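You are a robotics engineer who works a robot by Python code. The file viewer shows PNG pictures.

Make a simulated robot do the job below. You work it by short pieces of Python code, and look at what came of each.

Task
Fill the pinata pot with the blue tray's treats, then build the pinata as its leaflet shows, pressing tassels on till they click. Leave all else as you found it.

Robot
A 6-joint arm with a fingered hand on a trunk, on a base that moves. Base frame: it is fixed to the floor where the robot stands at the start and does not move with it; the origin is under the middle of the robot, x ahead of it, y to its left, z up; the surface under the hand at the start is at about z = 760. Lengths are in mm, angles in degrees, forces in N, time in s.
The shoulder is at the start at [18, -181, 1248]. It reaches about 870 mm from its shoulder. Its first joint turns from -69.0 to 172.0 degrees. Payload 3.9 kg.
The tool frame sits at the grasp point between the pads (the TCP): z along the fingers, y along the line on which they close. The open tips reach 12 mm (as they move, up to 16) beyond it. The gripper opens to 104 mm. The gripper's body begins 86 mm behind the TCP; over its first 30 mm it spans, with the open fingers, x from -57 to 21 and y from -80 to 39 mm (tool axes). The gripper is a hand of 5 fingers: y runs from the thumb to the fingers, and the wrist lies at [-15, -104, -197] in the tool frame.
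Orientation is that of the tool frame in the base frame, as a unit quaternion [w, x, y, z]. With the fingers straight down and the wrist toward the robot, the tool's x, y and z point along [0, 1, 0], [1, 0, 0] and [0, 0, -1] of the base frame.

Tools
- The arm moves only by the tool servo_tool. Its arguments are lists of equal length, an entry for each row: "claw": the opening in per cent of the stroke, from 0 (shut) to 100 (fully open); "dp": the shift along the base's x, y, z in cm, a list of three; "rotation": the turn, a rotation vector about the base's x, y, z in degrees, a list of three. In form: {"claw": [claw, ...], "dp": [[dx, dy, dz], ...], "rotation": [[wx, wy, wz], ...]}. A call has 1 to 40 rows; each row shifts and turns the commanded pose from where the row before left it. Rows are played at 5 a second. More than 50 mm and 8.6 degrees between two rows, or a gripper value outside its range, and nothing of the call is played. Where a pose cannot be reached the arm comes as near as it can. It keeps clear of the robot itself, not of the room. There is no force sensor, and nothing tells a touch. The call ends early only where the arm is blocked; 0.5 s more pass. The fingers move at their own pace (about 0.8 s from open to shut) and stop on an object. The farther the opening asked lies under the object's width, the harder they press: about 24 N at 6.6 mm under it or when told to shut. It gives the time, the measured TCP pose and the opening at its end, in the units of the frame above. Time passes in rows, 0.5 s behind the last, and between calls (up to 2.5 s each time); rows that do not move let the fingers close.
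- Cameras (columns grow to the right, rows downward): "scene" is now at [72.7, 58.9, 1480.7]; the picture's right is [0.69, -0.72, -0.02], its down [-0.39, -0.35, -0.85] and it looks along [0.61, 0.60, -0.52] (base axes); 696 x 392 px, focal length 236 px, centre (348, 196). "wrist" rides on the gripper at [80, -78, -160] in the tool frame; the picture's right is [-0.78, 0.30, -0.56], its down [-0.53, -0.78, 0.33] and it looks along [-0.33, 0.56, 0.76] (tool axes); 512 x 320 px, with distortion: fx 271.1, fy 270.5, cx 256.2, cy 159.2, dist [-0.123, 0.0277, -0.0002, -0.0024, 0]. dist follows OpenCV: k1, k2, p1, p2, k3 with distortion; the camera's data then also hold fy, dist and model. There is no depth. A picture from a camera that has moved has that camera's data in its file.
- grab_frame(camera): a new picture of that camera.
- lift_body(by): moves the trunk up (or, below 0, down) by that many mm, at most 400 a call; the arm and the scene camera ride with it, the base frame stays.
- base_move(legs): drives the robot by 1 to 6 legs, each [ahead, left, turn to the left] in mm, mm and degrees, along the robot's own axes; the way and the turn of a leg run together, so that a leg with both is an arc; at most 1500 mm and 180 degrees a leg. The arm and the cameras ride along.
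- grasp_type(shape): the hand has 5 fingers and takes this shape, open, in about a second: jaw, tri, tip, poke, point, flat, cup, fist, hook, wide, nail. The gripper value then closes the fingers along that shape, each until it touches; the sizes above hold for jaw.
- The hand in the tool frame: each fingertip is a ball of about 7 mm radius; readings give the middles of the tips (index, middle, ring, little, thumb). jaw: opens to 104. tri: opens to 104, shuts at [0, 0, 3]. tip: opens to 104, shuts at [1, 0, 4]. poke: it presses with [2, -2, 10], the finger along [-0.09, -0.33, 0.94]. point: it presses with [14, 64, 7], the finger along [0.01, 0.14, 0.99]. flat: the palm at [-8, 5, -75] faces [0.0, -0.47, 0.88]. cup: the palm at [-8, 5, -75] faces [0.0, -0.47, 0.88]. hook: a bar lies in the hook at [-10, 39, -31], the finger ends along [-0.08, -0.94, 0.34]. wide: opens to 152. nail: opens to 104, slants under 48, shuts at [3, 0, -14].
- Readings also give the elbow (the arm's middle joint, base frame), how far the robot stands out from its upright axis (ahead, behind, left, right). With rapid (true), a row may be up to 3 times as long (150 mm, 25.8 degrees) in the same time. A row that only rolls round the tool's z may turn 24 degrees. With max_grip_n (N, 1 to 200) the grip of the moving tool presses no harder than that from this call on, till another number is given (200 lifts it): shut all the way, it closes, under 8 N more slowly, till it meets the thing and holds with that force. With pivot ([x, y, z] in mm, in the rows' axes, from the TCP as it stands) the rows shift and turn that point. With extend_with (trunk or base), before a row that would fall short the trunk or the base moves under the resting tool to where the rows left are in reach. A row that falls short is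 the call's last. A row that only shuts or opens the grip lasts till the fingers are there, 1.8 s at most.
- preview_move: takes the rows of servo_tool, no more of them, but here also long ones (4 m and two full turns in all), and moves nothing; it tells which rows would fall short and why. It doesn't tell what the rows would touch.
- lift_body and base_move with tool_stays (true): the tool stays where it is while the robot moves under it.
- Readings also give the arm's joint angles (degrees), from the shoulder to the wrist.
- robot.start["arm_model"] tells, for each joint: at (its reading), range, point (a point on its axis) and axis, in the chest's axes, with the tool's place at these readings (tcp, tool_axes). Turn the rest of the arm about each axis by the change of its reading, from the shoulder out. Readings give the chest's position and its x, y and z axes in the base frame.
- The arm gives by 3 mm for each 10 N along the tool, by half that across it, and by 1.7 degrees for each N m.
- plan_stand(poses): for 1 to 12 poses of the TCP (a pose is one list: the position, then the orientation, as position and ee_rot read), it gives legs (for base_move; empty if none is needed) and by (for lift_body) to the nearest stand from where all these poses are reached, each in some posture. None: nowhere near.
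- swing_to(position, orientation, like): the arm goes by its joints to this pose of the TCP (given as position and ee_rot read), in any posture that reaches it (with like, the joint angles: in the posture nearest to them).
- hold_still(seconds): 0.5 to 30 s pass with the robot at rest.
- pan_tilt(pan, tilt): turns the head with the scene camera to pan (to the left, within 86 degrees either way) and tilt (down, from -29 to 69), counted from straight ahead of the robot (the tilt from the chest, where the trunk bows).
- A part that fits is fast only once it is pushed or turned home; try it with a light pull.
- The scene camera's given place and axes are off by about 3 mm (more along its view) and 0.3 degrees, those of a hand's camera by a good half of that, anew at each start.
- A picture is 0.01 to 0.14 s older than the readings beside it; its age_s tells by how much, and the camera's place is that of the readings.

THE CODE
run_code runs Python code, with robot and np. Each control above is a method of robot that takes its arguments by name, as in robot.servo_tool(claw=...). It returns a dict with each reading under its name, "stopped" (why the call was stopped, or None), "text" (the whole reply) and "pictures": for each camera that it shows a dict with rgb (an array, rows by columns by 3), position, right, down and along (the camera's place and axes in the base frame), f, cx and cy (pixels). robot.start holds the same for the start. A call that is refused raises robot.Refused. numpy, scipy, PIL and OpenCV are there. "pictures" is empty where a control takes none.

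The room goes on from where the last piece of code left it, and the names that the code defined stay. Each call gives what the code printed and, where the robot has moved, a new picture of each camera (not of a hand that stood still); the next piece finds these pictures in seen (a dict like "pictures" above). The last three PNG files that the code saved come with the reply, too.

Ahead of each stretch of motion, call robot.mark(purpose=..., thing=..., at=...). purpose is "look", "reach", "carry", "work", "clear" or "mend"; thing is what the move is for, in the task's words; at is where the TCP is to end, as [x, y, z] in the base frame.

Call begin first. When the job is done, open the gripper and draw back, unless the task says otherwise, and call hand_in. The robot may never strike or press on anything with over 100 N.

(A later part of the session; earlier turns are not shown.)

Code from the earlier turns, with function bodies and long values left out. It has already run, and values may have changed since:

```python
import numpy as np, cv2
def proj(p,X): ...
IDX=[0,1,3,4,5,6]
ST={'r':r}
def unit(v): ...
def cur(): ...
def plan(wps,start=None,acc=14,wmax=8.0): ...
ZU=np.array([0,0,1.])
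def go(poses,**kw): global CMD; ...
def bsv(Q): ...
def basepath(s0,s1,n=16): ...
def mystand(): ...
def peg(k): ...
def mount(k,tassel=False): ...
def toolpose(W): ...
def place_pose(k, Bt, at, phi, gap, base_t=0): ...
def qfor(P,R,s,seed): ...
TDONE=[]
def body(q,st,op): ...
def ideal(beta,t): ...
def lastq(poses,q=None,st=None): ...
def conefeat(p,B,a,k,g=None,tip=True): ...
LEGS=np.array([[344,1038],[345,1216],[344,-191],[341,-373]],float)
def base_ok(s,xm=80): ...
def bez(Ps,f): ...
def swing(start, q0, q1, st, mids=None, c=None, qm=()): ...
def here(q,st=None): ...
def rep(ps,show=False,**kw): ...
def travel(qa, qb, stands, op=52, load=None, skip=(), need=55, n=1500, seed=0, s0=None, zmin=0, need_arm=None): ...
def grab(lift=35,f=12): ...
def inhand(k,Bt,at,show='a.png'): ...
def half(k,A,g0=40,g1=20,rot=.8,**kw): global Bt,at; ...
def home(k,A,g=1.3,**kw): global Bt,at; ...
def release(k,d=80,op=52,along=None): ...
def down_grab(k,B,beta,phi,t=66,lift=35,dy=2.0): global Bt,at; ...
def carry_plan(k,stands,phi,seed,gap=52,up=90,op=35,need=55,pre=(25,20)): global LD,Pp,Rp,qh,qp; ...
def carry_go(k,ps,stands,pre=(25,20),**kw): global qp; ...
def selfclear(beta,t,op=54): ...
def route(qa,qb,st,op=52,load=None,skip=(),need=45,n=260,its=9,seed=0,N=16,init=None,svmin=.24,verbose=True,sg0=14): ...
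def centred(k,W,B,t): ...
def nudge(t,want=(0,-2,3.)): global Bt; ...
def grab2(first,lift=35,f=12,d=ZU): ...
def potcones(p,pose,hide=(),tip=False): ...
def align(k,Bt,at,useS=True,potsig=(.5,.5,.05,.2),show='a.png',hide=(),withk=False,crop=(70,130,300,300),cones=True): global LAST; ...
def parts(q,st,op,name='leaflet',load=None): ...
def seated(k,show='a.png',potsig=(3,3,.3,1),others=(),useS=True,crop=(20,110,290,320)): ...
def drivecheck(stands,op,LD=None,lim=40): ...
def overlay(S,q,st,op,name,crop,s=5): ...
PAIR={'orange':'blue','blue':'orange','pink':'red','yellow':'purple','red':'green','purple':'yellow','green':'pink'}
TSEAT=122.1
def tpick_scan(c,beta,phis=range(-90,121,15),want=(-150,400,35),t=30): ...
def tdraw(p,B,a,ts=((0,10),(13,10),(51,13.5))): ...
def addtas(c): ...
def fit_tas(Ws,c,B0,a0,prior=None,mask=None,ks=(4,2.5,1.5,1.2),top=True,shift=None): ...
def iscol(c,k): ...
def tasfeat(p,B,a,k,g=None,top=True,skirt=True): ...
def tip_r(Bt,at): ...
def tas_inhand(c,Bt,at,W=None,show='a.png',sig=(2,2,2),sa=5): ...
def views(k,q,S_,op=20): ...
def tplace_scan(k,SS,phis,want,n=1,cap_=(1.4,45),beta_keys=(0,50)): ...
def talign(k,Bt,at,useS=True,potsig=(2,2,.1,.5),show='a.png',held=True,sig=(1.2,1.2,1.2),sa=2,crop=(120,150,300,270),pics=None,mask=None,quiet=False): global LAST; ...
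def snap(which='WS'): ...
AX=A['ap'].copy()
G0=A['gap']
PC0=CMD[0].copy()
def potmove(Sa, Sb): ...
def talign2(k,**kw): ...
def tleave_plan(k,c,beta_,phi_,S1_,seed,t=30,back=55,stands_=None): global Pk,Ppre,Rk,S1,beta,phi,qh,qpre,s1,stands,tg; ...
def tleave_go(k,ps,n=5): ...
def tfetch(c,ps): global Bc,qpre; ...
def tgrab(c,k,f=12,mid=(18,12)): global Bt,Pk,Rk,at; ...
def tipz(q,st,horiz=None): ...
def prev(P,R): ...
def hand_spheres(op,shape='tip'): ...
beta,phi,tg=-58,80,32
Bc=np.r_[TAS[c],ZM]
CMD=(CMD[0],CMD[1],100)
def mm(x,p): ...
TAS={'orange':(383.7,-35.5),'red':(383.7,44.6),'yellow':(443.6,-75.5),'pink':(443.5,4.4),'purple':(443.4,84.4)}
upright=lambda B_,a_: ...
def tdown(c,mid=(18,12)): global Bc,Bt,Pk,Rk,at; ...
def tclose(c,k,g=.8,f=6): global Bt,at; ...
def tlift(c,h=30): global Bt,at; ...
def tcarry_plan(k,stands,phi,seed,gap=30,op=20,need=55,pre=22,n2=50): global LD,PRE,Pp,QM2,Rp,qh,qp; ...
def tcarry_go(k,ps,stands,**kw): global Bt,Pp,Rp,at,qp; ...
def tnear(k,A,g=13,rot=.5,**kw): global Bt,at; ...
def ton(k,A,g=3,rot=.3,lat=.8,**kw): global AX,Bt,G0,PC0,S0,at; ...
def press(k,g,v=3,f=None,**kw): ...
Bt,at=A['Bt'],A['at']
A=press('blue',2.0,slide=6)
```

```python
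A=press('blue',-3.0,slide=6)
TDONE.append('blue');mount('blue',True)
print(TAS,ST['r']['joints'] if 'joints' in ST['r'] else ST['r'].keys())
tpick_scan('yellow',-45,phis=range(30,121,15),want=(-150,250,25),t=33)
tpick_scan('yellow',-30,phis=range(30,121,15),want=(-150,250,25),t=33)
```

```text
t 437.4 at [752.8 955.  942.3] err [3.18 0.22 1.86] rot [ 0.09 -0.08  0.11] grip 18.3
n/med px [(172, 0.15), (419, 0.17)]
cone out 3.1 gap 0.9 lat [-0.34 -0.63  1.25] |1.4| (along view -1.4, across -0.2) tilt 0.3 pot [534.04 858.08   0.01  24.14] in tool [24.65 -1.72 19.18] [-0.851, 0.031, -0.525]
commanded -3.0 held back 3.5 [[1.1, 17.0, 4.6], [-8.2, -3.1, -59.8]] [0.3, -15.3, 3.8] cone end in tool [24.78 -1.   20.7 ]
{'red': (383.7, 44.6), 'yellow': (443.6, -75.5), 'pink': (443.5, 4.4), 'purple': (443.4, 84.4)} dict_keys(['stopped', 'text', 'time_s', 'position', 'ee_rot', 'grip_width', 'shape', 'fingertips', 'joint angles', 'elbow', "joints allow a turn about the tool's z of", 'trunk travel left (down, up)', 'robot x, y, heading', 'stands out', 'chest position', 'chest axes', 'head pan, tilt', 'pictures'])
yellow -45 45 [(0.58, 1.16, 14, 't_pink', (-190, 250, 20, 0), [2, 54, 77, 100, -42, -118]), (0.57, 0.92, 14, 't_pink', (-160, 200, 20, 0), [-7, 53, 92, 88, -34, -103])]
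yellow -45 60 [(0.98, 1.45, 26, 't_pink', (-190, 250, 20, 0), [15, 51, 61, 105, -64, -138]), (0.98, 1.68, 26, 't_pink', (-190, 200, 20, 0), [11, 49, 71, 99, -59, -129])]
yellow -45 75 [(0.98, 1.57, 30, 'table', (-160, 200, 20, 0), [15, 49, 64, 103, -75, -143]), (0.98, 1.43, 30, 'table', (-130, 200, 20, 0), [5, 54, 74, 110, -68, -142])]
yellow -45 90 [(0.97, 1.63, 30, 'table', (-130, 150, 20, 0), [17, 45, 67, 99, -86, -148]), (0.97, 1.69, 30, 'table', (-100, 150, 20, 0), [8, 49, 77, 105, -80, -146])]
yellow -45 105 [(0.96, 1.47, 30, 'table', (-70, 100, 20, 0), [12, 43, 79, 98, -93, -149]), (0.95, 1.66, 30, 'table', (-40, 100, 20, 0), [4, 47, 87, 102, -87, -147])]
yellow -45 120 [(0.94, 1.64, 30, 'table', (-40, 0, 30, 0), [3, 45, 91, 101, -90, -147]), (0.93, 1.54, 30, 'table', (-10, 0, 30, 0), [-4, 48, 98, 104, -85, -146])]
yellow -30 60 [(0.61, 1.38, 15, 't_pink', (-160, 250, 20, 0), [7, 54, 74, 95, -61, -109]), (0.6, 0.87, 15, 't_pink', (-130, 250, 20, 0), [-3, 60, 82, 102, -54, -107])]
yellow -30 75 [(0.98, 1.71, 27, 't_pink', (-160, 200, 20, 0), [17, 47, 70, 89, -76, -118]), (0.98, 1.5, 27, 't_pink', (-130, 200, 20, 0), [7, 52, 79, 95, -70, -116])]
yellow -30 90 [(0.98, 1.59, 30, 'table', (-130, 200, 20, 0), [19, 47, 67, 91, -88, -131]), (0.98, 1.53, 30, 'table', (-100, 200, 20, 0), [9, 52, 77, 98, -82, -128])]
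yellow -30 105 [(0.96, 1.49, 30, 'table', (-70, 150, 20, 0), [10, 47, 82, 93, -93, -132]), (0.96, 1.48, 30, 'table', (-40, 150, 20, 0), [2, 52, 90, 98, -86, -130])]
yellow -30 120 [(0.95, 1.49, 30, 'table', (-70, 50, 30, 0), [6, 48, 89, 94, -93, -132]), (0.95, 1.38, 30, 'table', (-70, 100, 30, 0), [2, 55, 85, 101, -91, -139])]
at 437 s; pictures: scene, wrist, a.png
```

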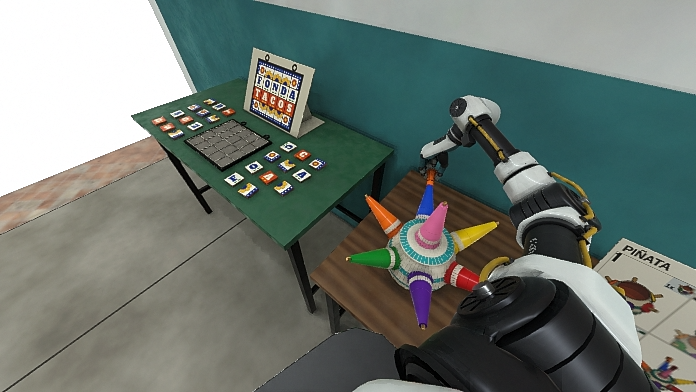

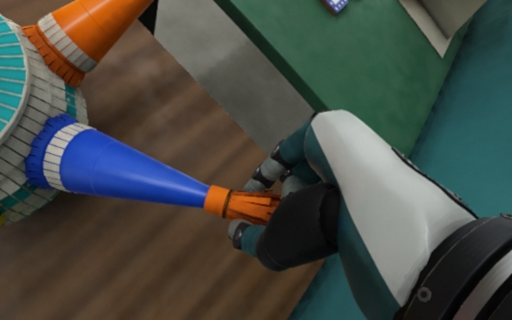

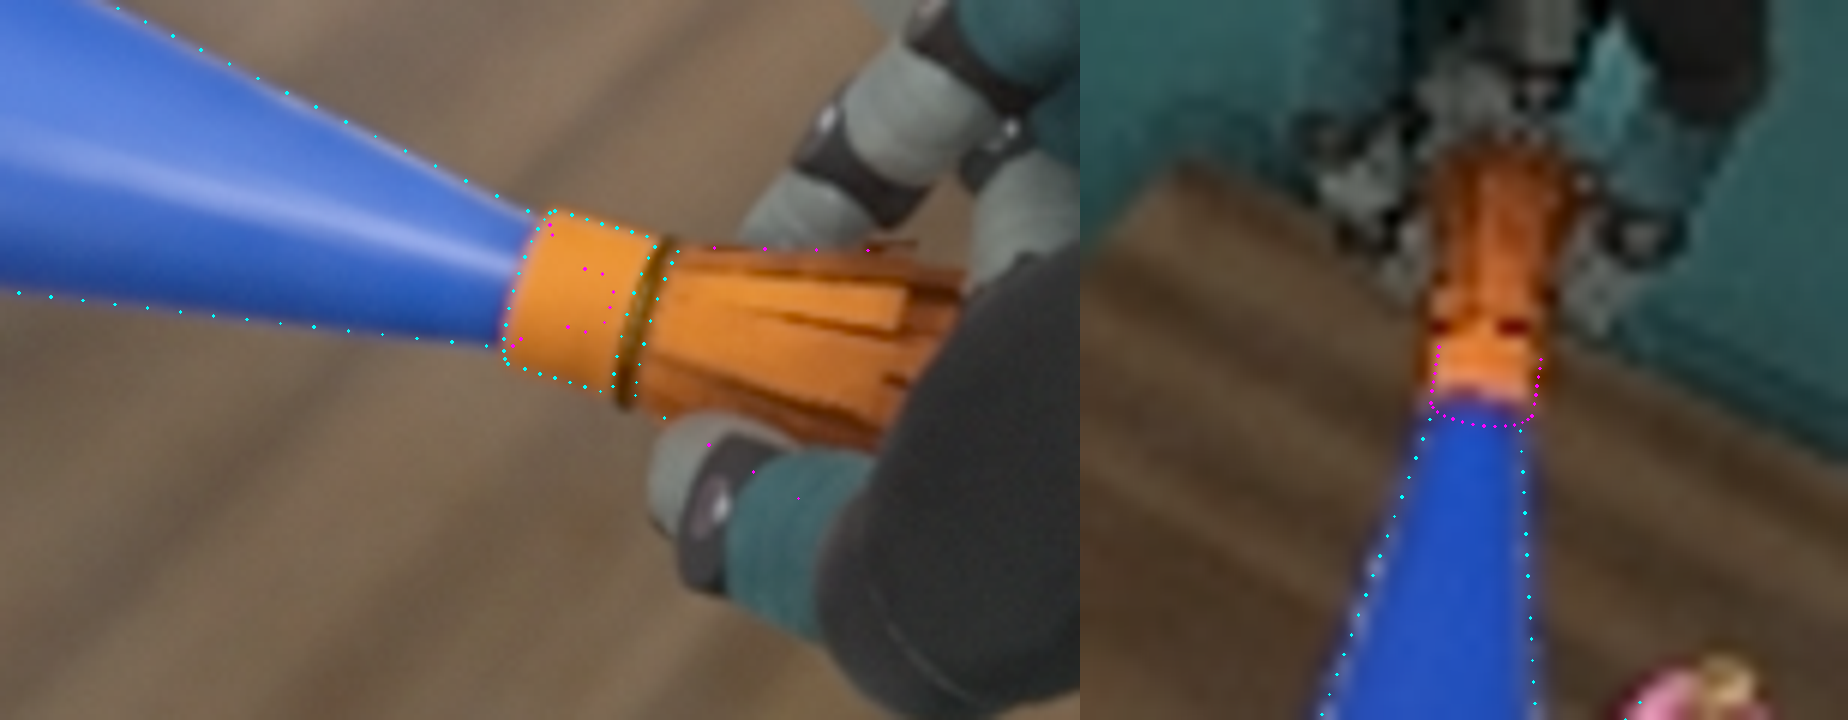

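```python
S1=(-180,230,20,0)
p=np.array(basepath(mystand(),S1));print(p[::max(1,len(p)//12)].round(),all(base_ok(s,85) for s in p),LEGS)
ps=tleave_plan('blue','yellow',-42,68,S1,[15,50,62,103,-68,-138],t=33)
```

```text
[[  74.  763.   72.    2.]
 [  73.  722.   69.    2.]
 [  70.  681.   65.    2.]
 [  64.  641.   62.    2.]
 [  56.  601.   58.    1.]
 [  45.  562.   55.    1.]
 [  33.  523.   51.    1.]
 [  17.  485.   48.    1.]
 [  -0.  449.   44.    1.]
 [ -20.  413.   41.    1.]
 [ -42.  379.   37.    1.]
 [ -66.  346.   34.    1.]
 [ -92.  314.   30.    0.]
 [-119.  284.   27.    0.]
 [-149.  256.   23.    0.]
 [-180.  230.   20.    0.]] True [[ 344. 1038.]
 [ 345. 1216.]
 [ 344. -191.]
 [ 341. -373.]]
qk [  18.   50.   60.  100.  -72. -138.] [0.36] {'table': (31, 0, 'hand'), 't_pink': (30, 0, 'hand'), 't_yellow': (-2, 0, 'hand')}
qpre [   6.   62.   76.  112.  -65. -129.] [0.38] {'t_pink': (53, 0, 'hand'), 't_yellow': (34, 0, 'hand')}
travel [ 21.  68.  92. 101. -96. -52.] cost 641 clear 61 sv 0.31 here [ 638. 1002. 1009.] there [ 353.  -71. 1007.]
drive {'pot': (75, 'hand'), 'c_pink': (73, 'hand'), 'c_yellow': (72, 'hand'), 'leaflet': (57, 'hand')} maxx 74 legs 386 tcp end [ 353.33  -71.04 1006.62]
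route cost 263 len 263 sv 0.26 clear [26. 45. 55. 63. 70. 75. 79. 82. 83. 84. 84. 85. 87. 90. 95. 92.]
rows 10 ikerr 0.0001 margin 13 maxdq 9 qend [ 21.  68.  92. 101. -96. -52.] clear {'c_blue': (-2, 0, 'hand')}
  sv min 0.27 j2 min 60
[-2, 5, 9, 25, 40, 65, 77, 84]
rows 10 ikerr 0.0002 margin 20 maxdq 11 qend [   6.   62.   76.  112.  -65. -129.] clear {'t_pink': (53, 9, 'hand'), 't_yellow': (34, 9, 'hand')}
  sv min 0.31 j2 min 62
at 437 s; pictures: none, as the robot has not moved
```

```python
ps=tleave_go('blue',ps)
```

```text
t 440.6 at [ 743.5  987.1 1007.5] err [ 0.33 -0.93 -0.11] rot [-0.25 -0.02  0.05] grip 45.7
n/med px [(212, 0.17), (421, 0.15)]
cone out 4.3 gap 0.3 lat [ 0.07 -0.35  0.17] |0.4| (along view -0.2, across -0.3) tilt 0.5 pot [533.7  857.82   0.02  24.15] in tool [ 20.58 -20.71  88.7 ] [-0.857, -0.039, -0.514]
at 441 s; pictures: scene, wrist, a.png
```

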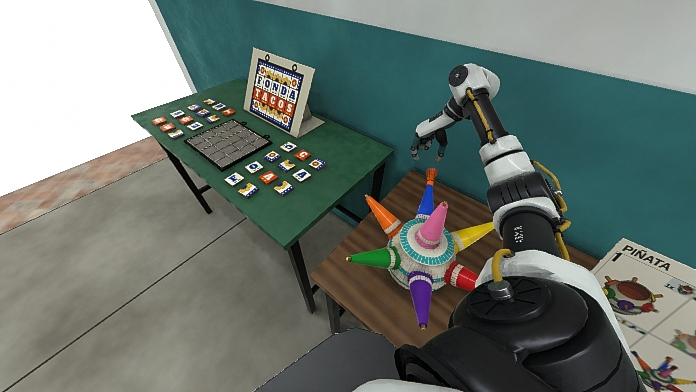

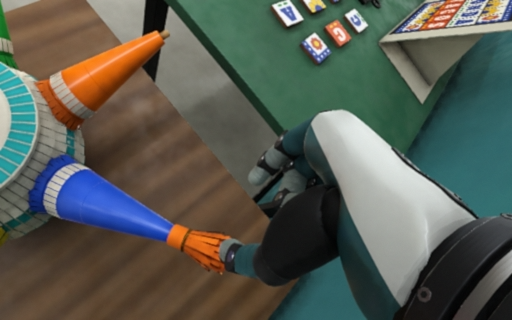

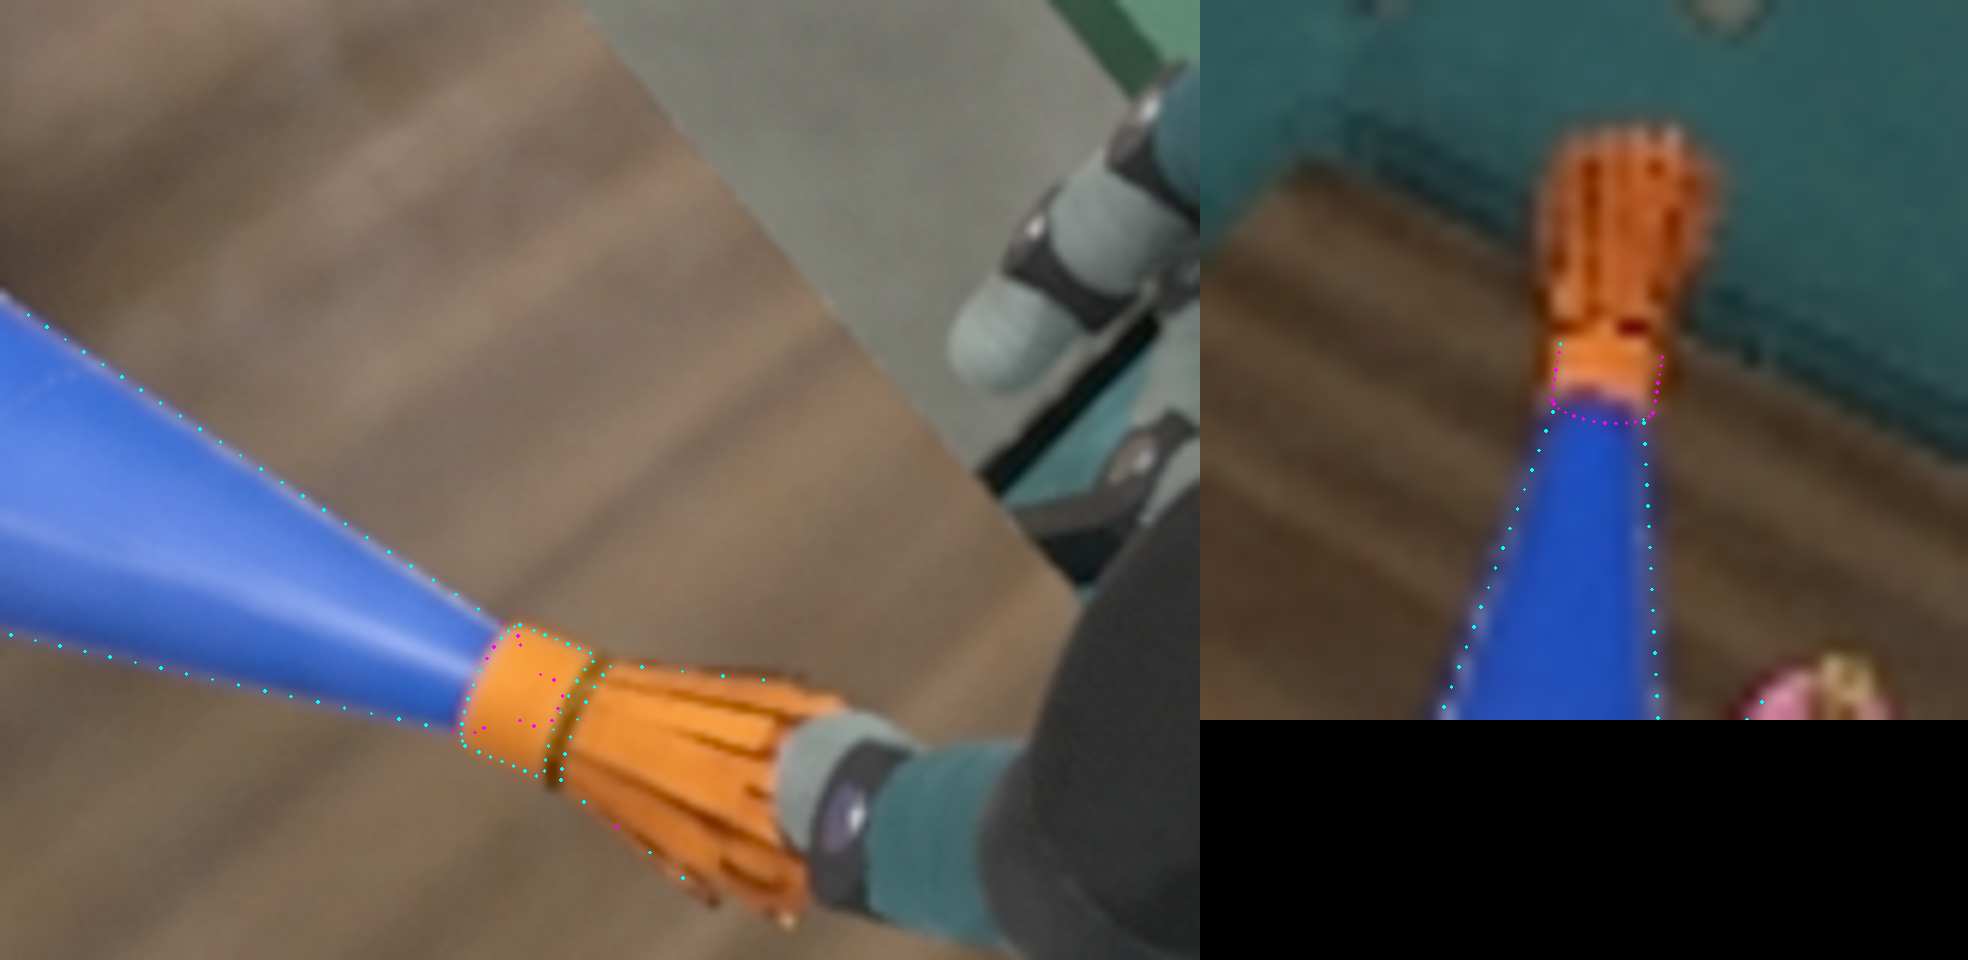

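```python
GRID=dict(TAS)
tfetch('yellow',ps);print(TAS['yellow'],GRID['yellow'])
```

```text
t 442.4 at [ 633.8  997.9 1007.9] err [-0.44 -2.28 -1.23] rot [-0.   -0.05 -0.17] grip 45.7
drive clear {'c_orange': 95, 'c_blue': 89, 'c_pink': 70, 'pot': 77, 'pegs': 106, 'c_yellow': 77, 'leaflet': 63, 'c_red': 114}
base [-184.4, 228.8, 19.9] tcp [349.7, -72.4, 1007.2] t 446.7 grip 45.7
rows 10 ikerr 0.0002 margin 20 maxdq 11 qend [   8.   61.   75.  110.  -66. -129.] clear {'t_pink': (53, 9, 'hand'), 't_yellow': (34, 9, 'hand')}
  sv min 0.31 j2 min 61
t 449.1 at [423.6 -82.3 863.9] err [-0.46  0.16  1.46] rot [ 0.31 -0.3  -0.03] grip 45.7
n/med px [(46, 0.27)]
yellow [443.75 -74.87 766.69] [0.64 0.6  0.65 0.42 0.42]
(np.float64(443.75281513247575), np.float64(-74.86799499438128)) (443.6, -75.5)
at 449 s; pictures: scene, wrist, a.png
```

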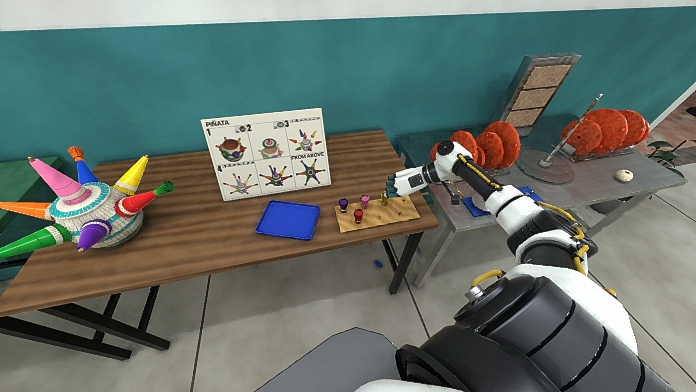

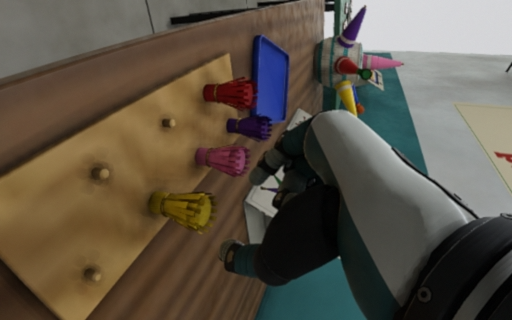

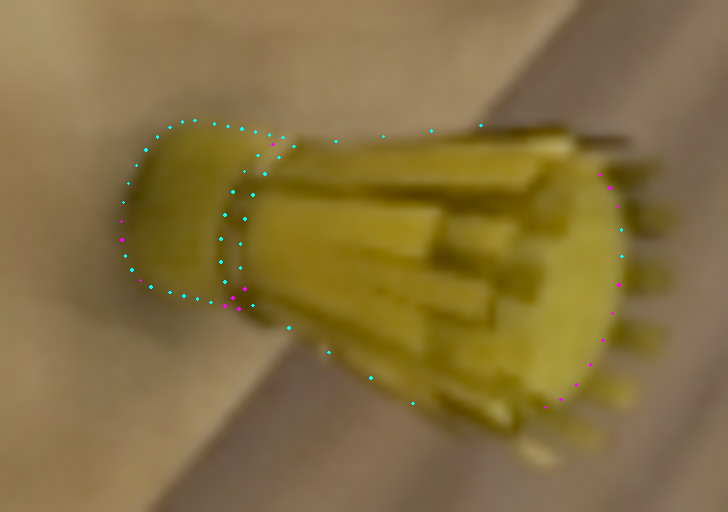

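```python
S_floor1=seen['scene'];print(proj(S_floor1,np.array([552,-177,12.])))
TAS['yellow']=(443.65,-75.3);tdown('yellow')
```

```text
[379.51 263.57]
rows 5 ikerr 0.0002 margin 34 maxdq 4 qend [  19.   49.   59.   99.  -72. -138.] clear {'table': (31, 4, 'hand'), 't_pink': (29, 4, 'hand'), 't_yellow': (-1, 4, 'hand'), 't_red': (59, 4, 'hand')}
  sv min 0.35 j2 min 49
t 450.8 at [440.3 -76.2 802.8] err [-1.12 -1.17  1.17] rot [ 0.29 -0.19 -0.02] grip 45.7
n/med px [(41, 0.19)]
[443.   -75.36 766.15] [0.56 0.54 0.42] off centre: across 2.2, y -2.7, along 0.4 by command [-0. -1.  3.]
at 451 s; pictures: scene, wrist, a.png
```

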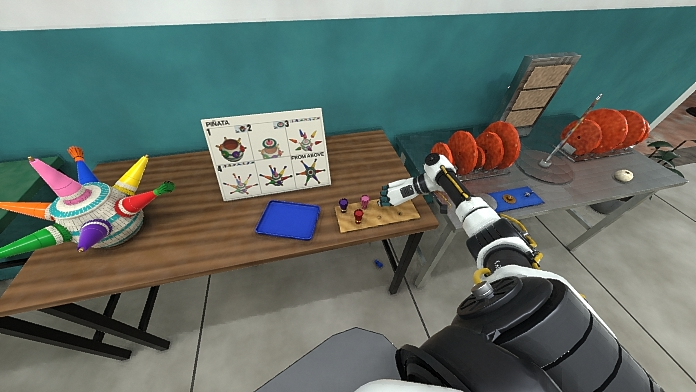

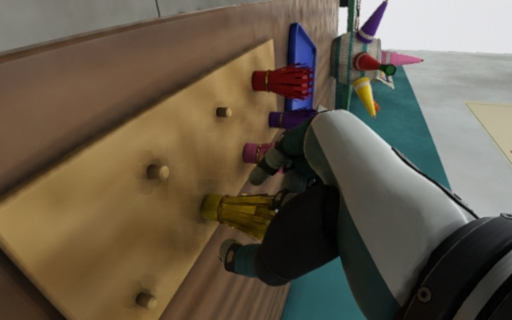

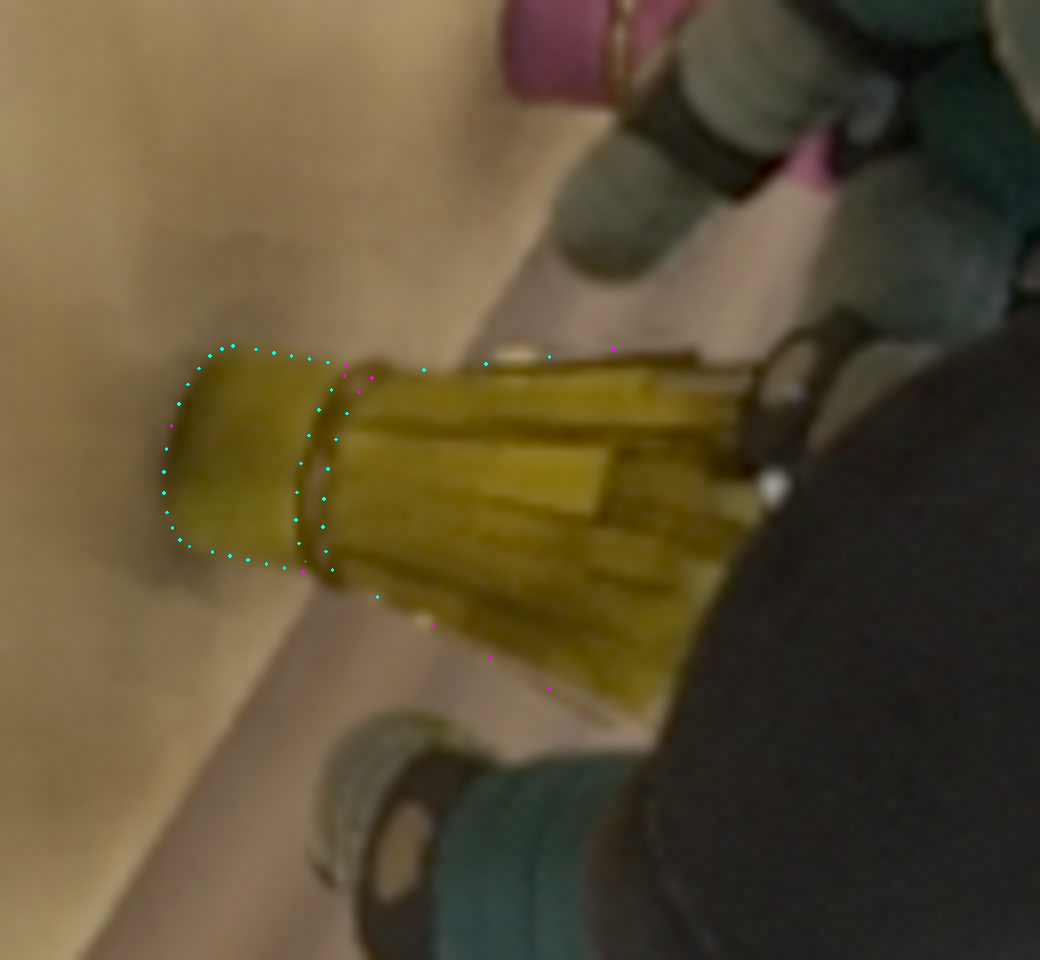

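```python
W=snap('W');P,R=toolpose(W);ft=np.array(ST['r']['fingertips']);print(ft[[0,4]],Bt,at,R.T@ZU,P-CMD[0],Bt+tg*at)
import cv2
from PIL import Image
def tipview(W,extra=[],crop=(180,150,310,270),s=8,gain=1.8,name='a.png'):
    P,R=toolpose(W);ft=np.array(ST['r']['fingertips'])
    im=np.clip(W['rgb'][crop[1]:crop[3],crop[0]:crop[2]].astype(float)*gain,0,255).astype(np.uint8);im=cv2.resize(im,None,fx=s,fy=s,interpolation=cv2.INTER_CUBIC)
    px=lambda x:tuple(int(round(v)) for v in (np.array(proj(W,P+R@np.array(x,float)))-crop[:2]+.5)*s)
    for t in (ft[0],ft[4]):
        c=px(t);r=int(np.hypot(*(np.array(px(t+7*unit(np.cross([-.33,.56,.76],[1,0,0]))))-c)));cv2.circle(im,c,r,(0,255,0),1)
    cv2.line(im,px(ft[0]),px(ft[4]),(0,255,0),1)
    for x,col in extra: cv2.circle(im,px(x),4,col,-1)
    Image.fromarray(im).save(name)
tipview(W,[((0,-1,3.3),(255,0,0))]+[(Bt+t*at,(0,255,255)) for t in (0,12,22,33,45)]+[(CMD[1].T@(Bc+t*ZU-CMD[0]),(255,0,255)) for t in (0,12,22,45)])
```

```text
[[  0.2  30.7   4. ]
 [  0.  -30.5   3.3]] [20.31 -3.89 28.9 ] [-0.67  0.01 -0.74] [-0.67  0.01 -0.74] [-3.85  1.67 -0.42] [-1.9  -3.68  4.5 ]
at 451 s; pictures: a.png
```

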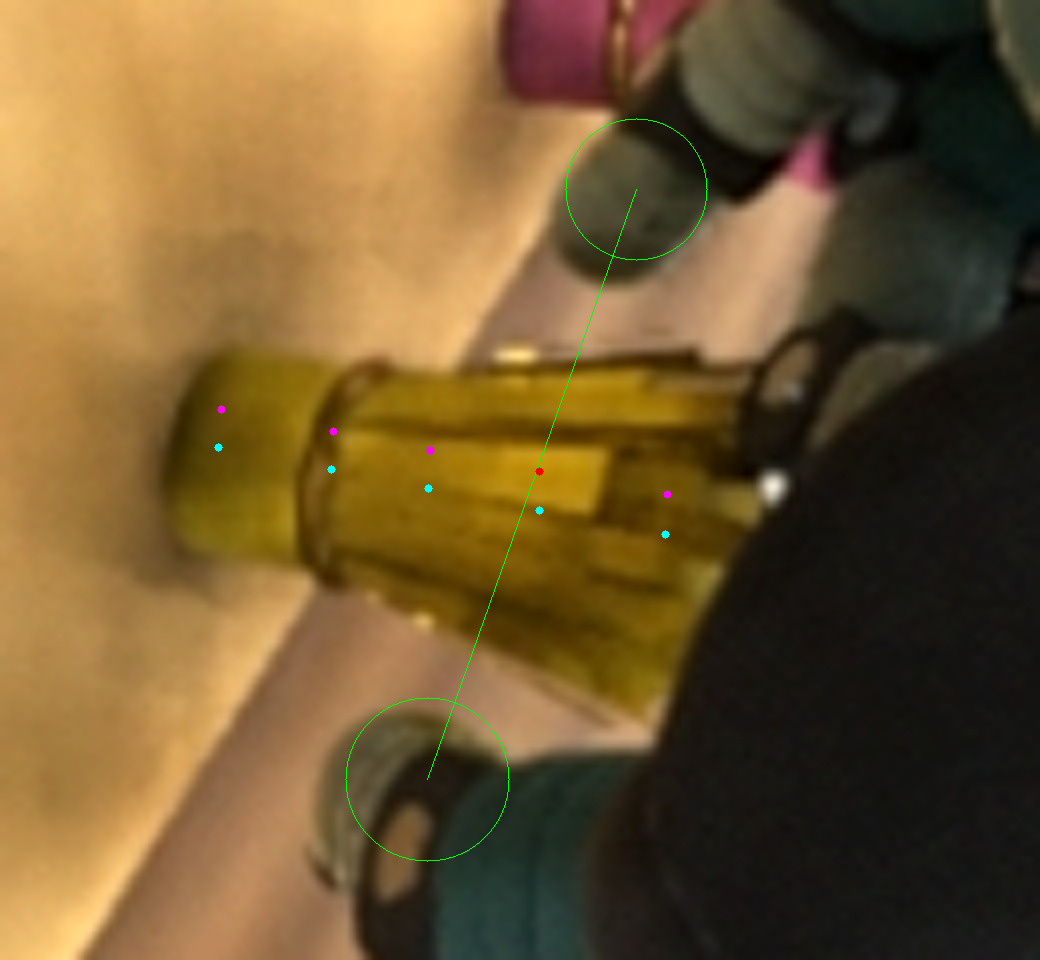

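```python
e=unit(np.array([-.74,0,.67]));Bt=np.array((0,-1,3.3))+1.3*e+(0,-2.8,0)-tg*at
W=tclose('yellow','purple',g=1);tipview(W,[((0,-1,3.3),(255,0,0))],name='b.png')
```

```text
t 452.4 at [443.3 -77.9 802. ] err [-0.29 -0.67  0.36] rot [ 0.29 -0.19 -0.02] grip 18.1
[[-0.1, 14.4, 3.5], [-7.9, -2.9, -50.4], [-24.7, -7.0, -58.2], [-36.4, -8.1, -64.1], [-0.4, -19.8, 3.1]]
at 452 s; pictures: scene, wrist, b.png
```

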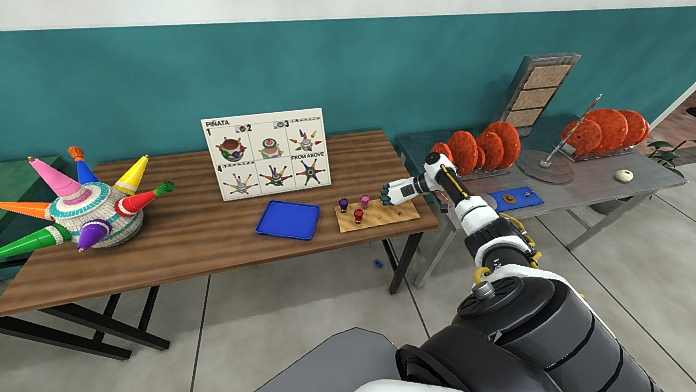

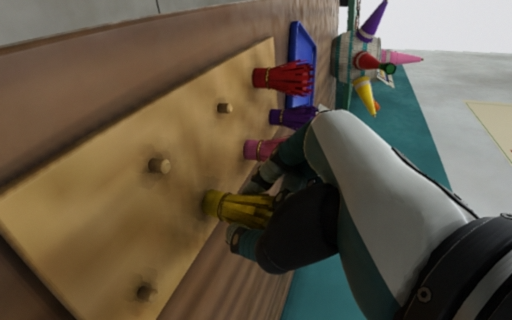

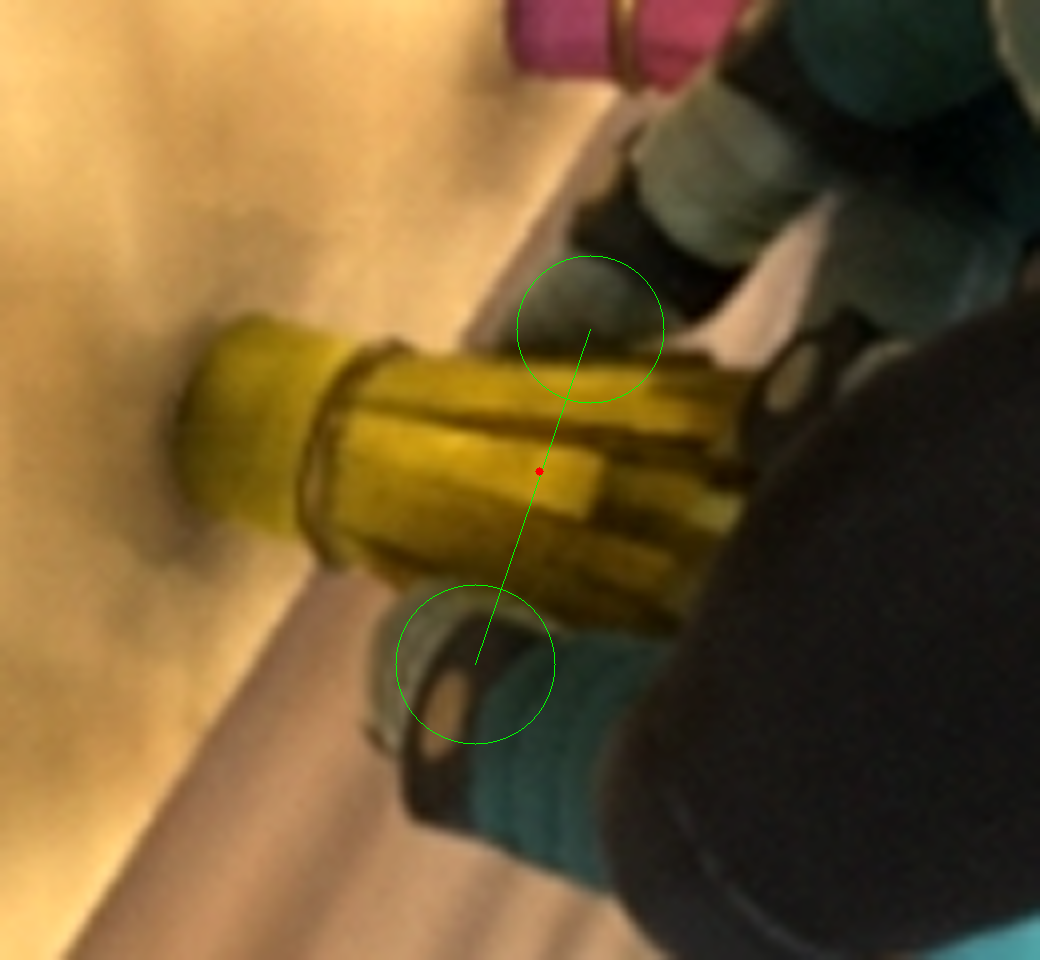

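```python
tlift('yellow');print(Bt,at,Bt+tg*at)
```

```text
t 454.0 at [442.  -78.6 832.9] err [-1.59 -1.37  1.26] rot [ 0.29 -0.19 -0.02] grip 15.9
[[-0.1, 14.4, 3.5], [-8.4, -2.4, -58.9], [-25.0, -4.8, -64.8], [-36.3, -6.2, -69.8], [0.6, -18.1, 2.9]]
n/med px [(43, 0.21)]
in tool [20.51 -1.15 27.9 ] [-0.667, -0.046, -0.744] turned 3.0 grasp [ 0.5  -2.54  5.59] sd [0.61 0.61 0.44 1.08 0.97] tips t,r (array([31.2, 83.9, 32.7]), array([10. , 29.5,  8.6]))
[20.51 -1.15 27.9 ] [-0.67 -0.05 -0.74] [-1.5  -2.68  3.36]
at 454 s; pictures: scene, wrist, a.png
```

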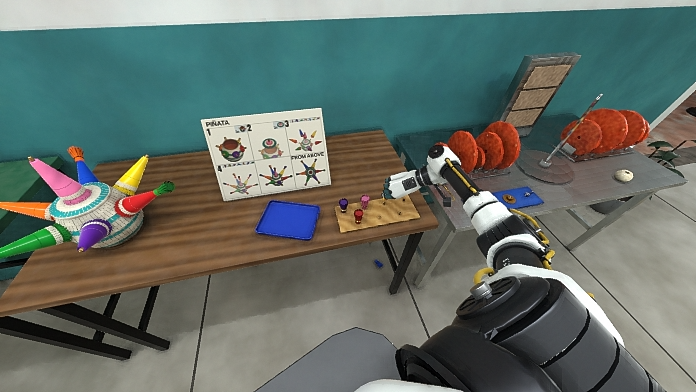

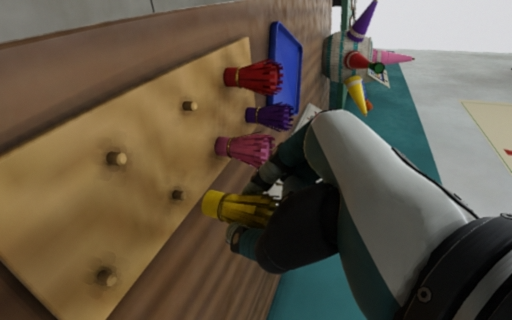

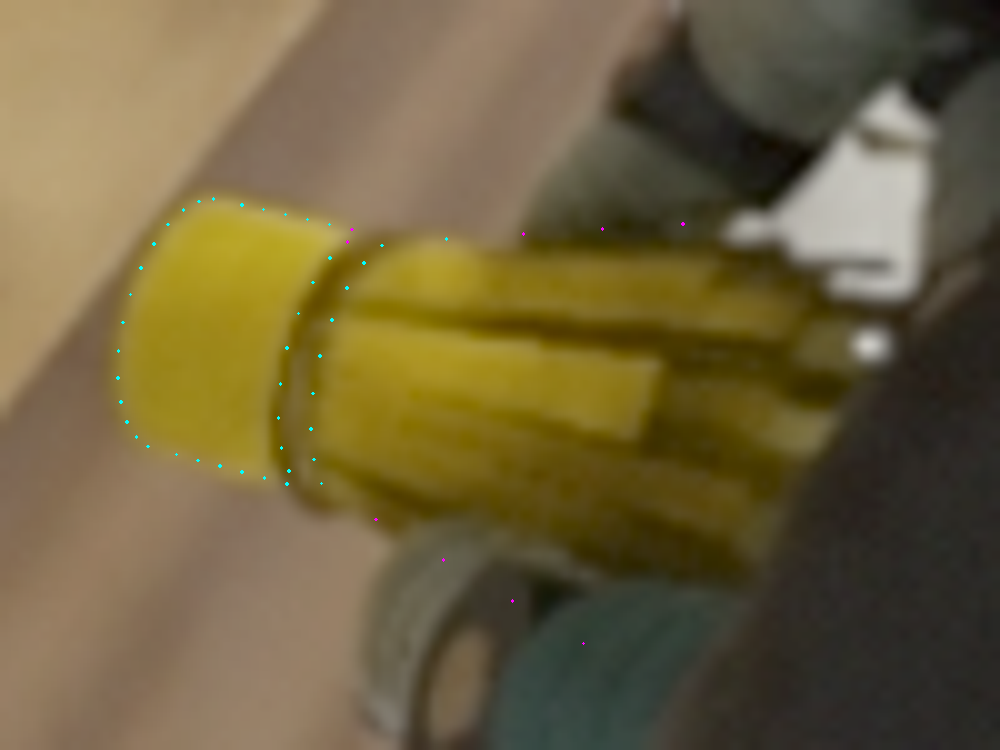

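```python
print(peg('purple'),{k:np.round(peg(k)[0]+TSEAT*peg(k)[1]) for k in PAIR})
SS=[(x,y,h,0) for x in range(-400,1,40) for y in range(450,1151,50) for h in range(0,101,10) if base_ok((x,y))]
tplace_scan('purple',SS,range(-180,180,30),(-250,600,45),n=2)
```

```text
(array([444.97, 818.45, 873.86]), array([-0.83, -0.37,  0.42])) {'orange': array([ 555., 1066.,  925.]), 'blue': array([724., 944., 925.]), 'pink': array([ 534.,  859., 1067.]), 'yellow': array([703., 736., 925.]), 'red': array([513., 651., 925.]), 'purple': array([344., 773., 925.]), 'green': array([365., 980., 925.])}
-180 (0.99, 1.87, 113, 'pegs', (-240, 600, 50, 0), [-6, 11, 87, -136, -45, 85]) free [4, 3] between 142 scene-axis 22 dist 733
-180 (0.98, 2.0, 113, 'pegs', (-280, 600, 50, 0), [-2, 15, 82, -134, -45, 88]) free [2, 2] between 137 scene-axis 20 dist 760
-150 (0.98, 1.55, 94, 'table', (-240, 650, 50, 0), [-19, 34, 95, -141, -38, 87]) free [8, 11] between 164 scene-axis 24 dist 724
-150 (0.98, 1.46, 94, 'table', (-280, 650, 50, 0), [-14, 37, 89, -142, -38, 92]) free [7, 9] between 159 scene-axis 22 dist 752
-120 (0.95, 1.38, 67, 'table', (-280, 600, 60, 0), [-27, 59, 92, -131, -34, 77]) free [12, 18] between 166 scene-axis 21 dist 761
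-120 (0.93, 1.44, 67, 'table', (-240, 500, 70, 0), [-26, 50, 95, -117, -30, 56]) free [9, 14] between 146 scene-axis 19 dist 759
-90 (0.94, 1.45, 112, 'table', (-240, 450, 60, 0), [-4, 28, 112, 44, -30, -144]) free [2, 4] between 101 scene-axis 18 dist 774
-90 (0.92, 1.37, 112, 'table', (-280, 450, 60, 0), [-1, 33, 106, 54, -28, -148]) free [3, 3] between 104 scene-axis 16 dist 801
-60 (0.9, 1.39, 113, 'pegs', (-400, 900, 30, 0), [31, 50, 61, 93, -85, 141]) free [12, 22] between 140 scene-axis 32 dist 842
-60 (0.88, 1.56, 113, 'pegs', (-320, 950, 20, 0), [23, 49, 77, 95, -85, 145]) free [12, 25] between 137 scene-axis 37 dist 790
-30 (0.9, 1.4, 113, 'pegs', (-400, 900, 30, 0), [35, 45, 71, 65, -94, 134]) free [6, 16] between 110 scene-axis 32 dist 842
-30 (0.85, 1.31, 113, 'pegs', (-400, 850, 30, 0), [36, 39, 73, 59, -95, 138]) free [4, 13] between 108 scene-axis 29 dist 836
0 (0.75, 1.26, 113, 'pegs', (-360, 1100, 20, 0), [38, 45, 67, 42, -96, 102]) free [5, 21] between 85 scene-axis 45 dist 861
0 (0.7, 1.13, 113, 'pegs', (-400, 950, 30, 0), [33, 44, 77, 40, -98, 118]) free [0, 13] between 82 scene-axis 36 dist 851
30 (0.85, 1.42, 113, 'pegs', (-360, 1100, 20, 0), [27, 41, 83, 19, -90, 93]) free [2, 17] between 55 scene-axis 45 dist 861
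30 (0.85, 1.62, 113, 'pegs', (-400, 1100, 20, 0), [38, 36, 69, 13, -85, 86]) free [2, 19] between 57 scene-axis 44 dist 890
60 (0.94, 1.39, 113, 'pegs', (-400, 700, 40, 0), [37, 6, 70, -44, -88, 95]) free [-9, -16] between 8 scene-axis 21 dist 835
60 (0.92, 1.45, 113, 'pegs', (-360, 800, 30, 0), [30, 2, 85, -44, -86, 85]) free [-22, -27] between 11 scene-axis 27 dist 802
90 (0.97, 1.61, 113, 'pegs', (-360, 650, 50, 0), [24, 6, 77, -67, -82, 90]) free [-16, -12] between 31 scene-axis 20 dist 810
90 (0.97, 1.7, 113, 'pegs', (-320, 700, 50, 0), [13, 8, 92, -65, -85, 86]) free [-11, -16] between 29 scene-axis 24 dist 776
120 (0.97, 1.44, 113, 'pegs', (-320, 650, 50, 0), [11, 4, 81, -91, -68, 86]) free [-14, -8] between 65 scene-axis 21 dist 781
120 (0.97, 1.48, 113, 'pegs', (-280, 700, 50, 0), [0, 5, 93, -90, -69, 84]) free [-8, -6] between 63 scene-axis 25 dist 747
150 (0.98, 1.73, 113, 'pegs', (-280, 650, 50, 0), [-1, 8, 85, -113, -57, 86]) free [-8, -6] between 99 scene-axis 22 dist 752
150 (0.98, 1.66, 113, 'pegs', (-320, 600, 50, 0), [10, 7, 72, -116, -56, 88]) free [-10, -6] between 103 scene-axis 19 dist 788
at 454 s; pictures: none, as the robot has not moved
```

```python
phi=-90
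for S_ in [(-240,450,60,0),(-250,470,58,0),(-260,480,55,0),(-270,470,60,0),(-240,480,60,0)]:
  for ph in (-90,-100,-80):
    q=qfor(*place_pose('purple',Bt,at,ph,14,TSEAT),S_,np.insert(np.array([-4,28,112,44,-30,-144.]),2,0));print(S_,ph,q[IDX].round(),bsv(q[None]),views('purple',q,S_))
```

```text
(-240, 450, 60, 0) -90 [  -6.   28.  115.   41.  -30. -141.] [0.4] free [2, 4] between 101 scene-axis 18 dist 774
(-240, 450, 60, 0) -100 [  -7.   24.  113.   40.  -21. -139.] [0.31] free [4, 6] between 111 scene-axis 18 dist 774
(-240, 450, 60, 0) -80 [  -5.   31.  117.   43.  -39. -144.] [0.49] free [0, 1] between 91 scene-axis 18 dist 774
(-250, 470, 58, 0) -90 [  -7.   30.  115.   46.  -29. -144.] [0.38] free [3, 5] between 106 scene-axis 18 dist 774
(-250, 470, 58, 0) -100 [  -8.   26.  114.   46.  -21. -142.] [0.3] free [4, 7] between 116 scene-axis 18 dist 774
(-250, 470, 58, 0) -80 [  -5.   34.  116.   47.  -39. -146.] [0.47] free [1, 2] between 96 scene-axis 18 dist 774
(-260, 480, 55, 0) -90 [  -3.   29.  114.   52.  -33. -150.] [0.4] free [3, 5] between 108 scene-axis 18 dist 777
(-260, 480, 55, 0) -100 [  -5.   26.  112.   53.  -24. -149.] [0.32] free [5, 7] between 118 scene-axis 18 dist 777
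(-260, 480, 55, 0) -80 [  -1.   32.  114.   51.  -42. -152.] [0.48] free [1, 2] between 98 scene-axis 18 dist 777
(-270, 470, 60, 0) -90 [  -8.   37.  113.   48.  -24. -140.] [0.33] free [3, 5] between 108 scene-axis 17 dist 787
(-270, 470, 60, 0) -100 [  -9.   32.  111.   46.  -16. -138.] [0.25] free [5, 7] between 118 scene-axis 17 dist 787
(-270, 470, 60, 0) -80 [  -7.   40.  114.   49.  -33. -143.] [0.41] free [2, 2] between 98 scene-axis 17 dist 787
(-240, 480, 60, 0) -90 [ -13.   34.  118.   41.  -24. -136.] [0.34] free [3, 5] between 108 scene-axis 19 dist 764
(-240, 480, 60, 0) -100 [ -13.   29.  116.   39.  -16. -133.] [0.26] free [5, 8] between 118 scene-axis 19 dist 764
(-240, 480, 60, 0) -80 [ -12.   39.  119.   43.  -33. -138.] [0.42] free [1, 3] between 98 scene-axis 19 dist 764
at 454 s; pictures: none, as the robot has not moved
```

```python
phi=-88;stands=[(-255,475,56,0)]
ps=tcarry_plan('purple',stands,phi,[-3,29,114,52,-33,-148])
```

```text
qp [  -6.   30.  118.   46.  -34. -145.] [0.43] [289.15 748.12 948.45]
travel [  -3.   58.  105.   91.  -41. -128.] cost 496 clear 58 sv 0.34 here [433.  36. 913.] there [357. 683. 911.]
drive {'t_purple': (58, 'load'), 't_pink': (60, 'load'), 't_red': (73, 'load'), 'c_purple': (67, 'load')} maxx -184 legs 675 tcp end [356.76 682.99 911.13]
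route cost 237 len 237 sv 0.34 clear [58. 50. 48. 49. 51. 53. 54. 54. 54. 52. 51. 50. 50. 51. 53. 59.]
rows 9 ikerr 0.0001 margin 39 maxdq 10 qend [  -3.   58.  105.   91.  -41. -128.] clear {'table': (42, 0, 'load'), 't_pink': (49, 0, 'hand')}
  sv min 0.34 j2 min 53
route cost 314 len 314 sv 0.33 clear [67. 62. 58. 56. 57. 58. 61. 65. 68. 70. 69. 66. 58. 47. 33. 20.]
rows 9 ikerr 0.0001 margin 22 maxdq 12 qend [  -6.   30.  118.   46.  -34. -145.] clear {'c_purple': (20, 8, 'load')}
  sv min 0.33 j2 min 30
[[ 353  684  913   -4   58  106   89  -40 -128]
 [ 344  688  917   -6   57  109   85  -38 -127]
 [ 320  694  917   -9   55  114   77  -35 -127]
 [ 281  700  911  -14   48  119   66  -31 -128]
 [ 260  707  911  -16   39  122   55  -31 -131]
 [ 264  721  921  -13   34  121   50  -32 -137]
 [ 276  735  934  -10   31  120   47  -33 -141]
 [ 285  744  944   -7   30  118   47  -34 -144]
 [ 289  748  948   -6   30  118   46  -34 -145]]
at 454 s; pictures: none, as the robot has not moved
```

```python
A=tcarry_go('purple',ps,stands)
```

```text
t 456.2 at [432.7  35.7 913.1] err [-0.43 -0.07  0.07] rot [ 0.09 -0.    0.24] grip 15.8
drive clear {'t_purple': 62, 't_pink': 63, 't_red': 75, 'c_red': 82, 'c_purple': 67, 'pegs': 111}
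base [-252.6, 475.2, 55.8] tcp [357.1, 681.5, 914.1] t 458.8 grip 15.8
n/med px [(41, 0.25)]
in tool [20.05 -1.64 28.56] [-0.651, -0.061, -0.756] turned 1.4 grasp [ 0.51 -3.47  5.88] sd [0.21 0.74 0.22 1.03 0.92] tips t,r (array([31.1, 84.7, 33.1]), array([11. , 28.8,  7.6]))
route cost 295 len 295 sv 0.33 clear [68. 64. 59. 55. 53. 51. 50. 51. 54. 56. 56. 55. 50. 43. 32. 20.]
rows 8 ikerr 0.0001 margin 22 maxdq 13 qend [  -6.   27.  118.   43.  -35. -144.] clear {'c_purple': (20, 7, 'load')}
  sv min 0.34 j2 min 27
t 460.8 at [287.1 748.  948.3] err [-1.32 -0.53  0.47] rot [ 0.19  0.18 -0.11] grip 15.8
n/med px [(232, 0.22), (339, 0.21)]
cone out 2.3 gap 34.1 lat [-1.91  1.1  -2.79] |3.6| (along view 0.5, across 3.5) tilt 1.1 pot [534.79 859.47   0.02  24.29] in tool [20.25 -1.52 28.42] [-0.657, -0.071, -0.75]
at 461 s; pictures: scene, wrist, a.png
```

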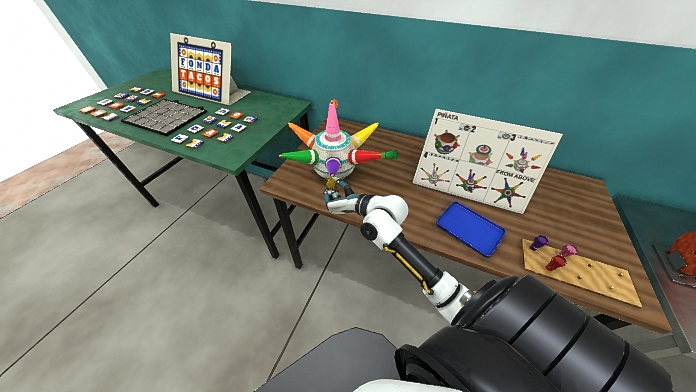

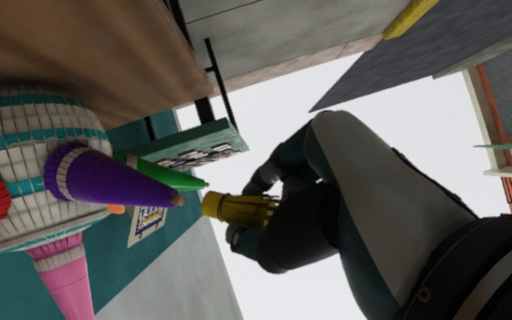

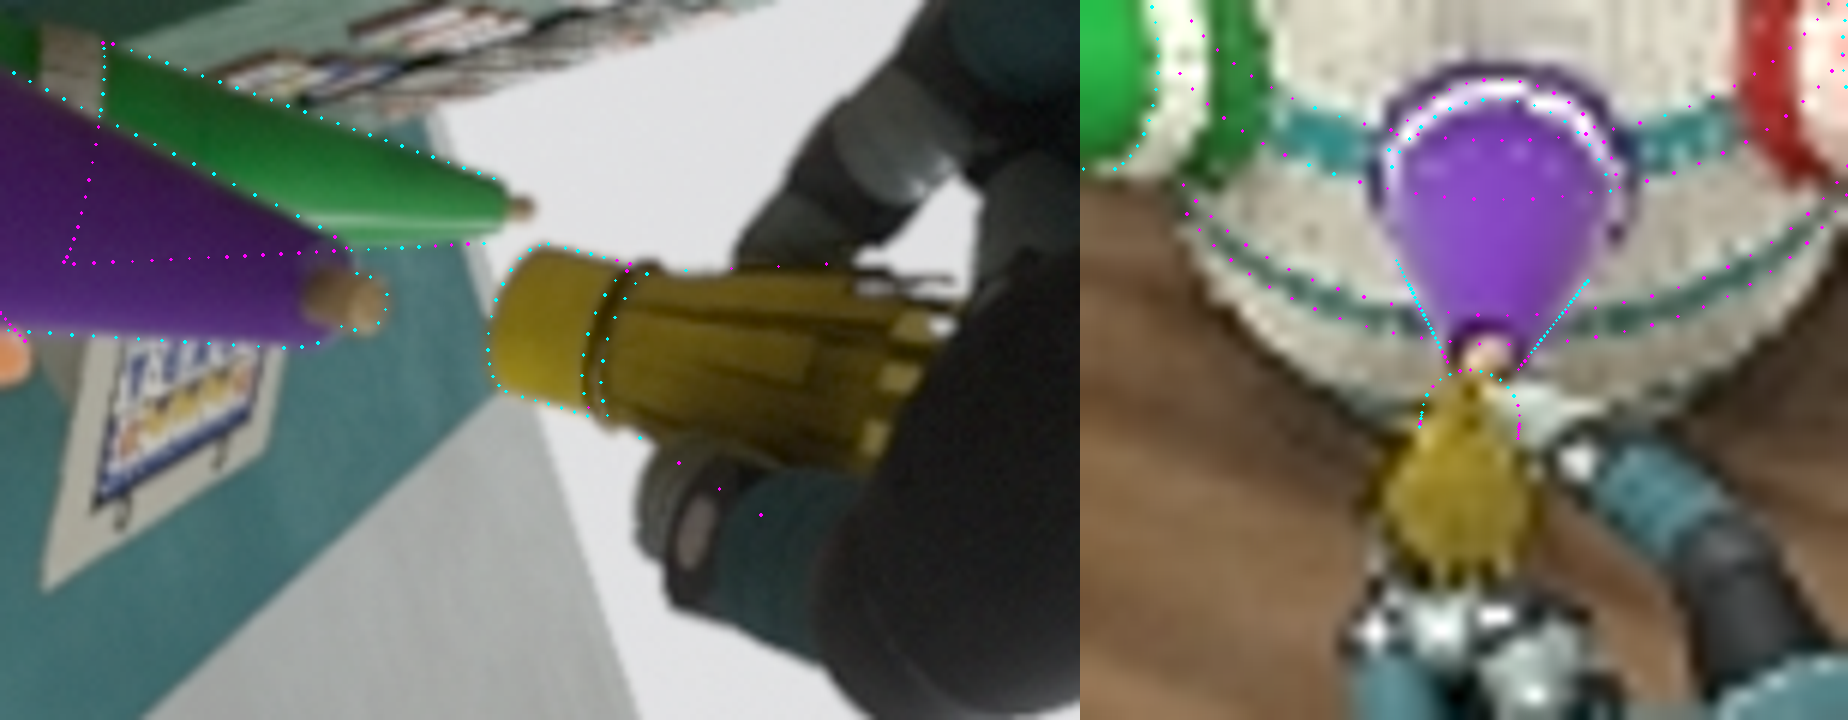

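```python
A=tnear('purple',A)
```

```text
t 461.8 at [307.8 754.8 942.3] err [ 0.13 -0.51  0.83] rot [-0.13 -0.03 -0.05] grip 15.8
n/med px [(225, 0.23), (327, 0.2)]
cone out 1.9 gap 13.8 lat [ 0.28 -0.28  0.3 ] |0.5| (along view -0.2, across -0.4) tilt 0.5 pot [534.87 859.32   0.02  24.31] in tool [19.92 -1.24 29.22] [-0.654, -0.072, -0.753]
at 462 s; pictures: scene, wrist, a.png
```

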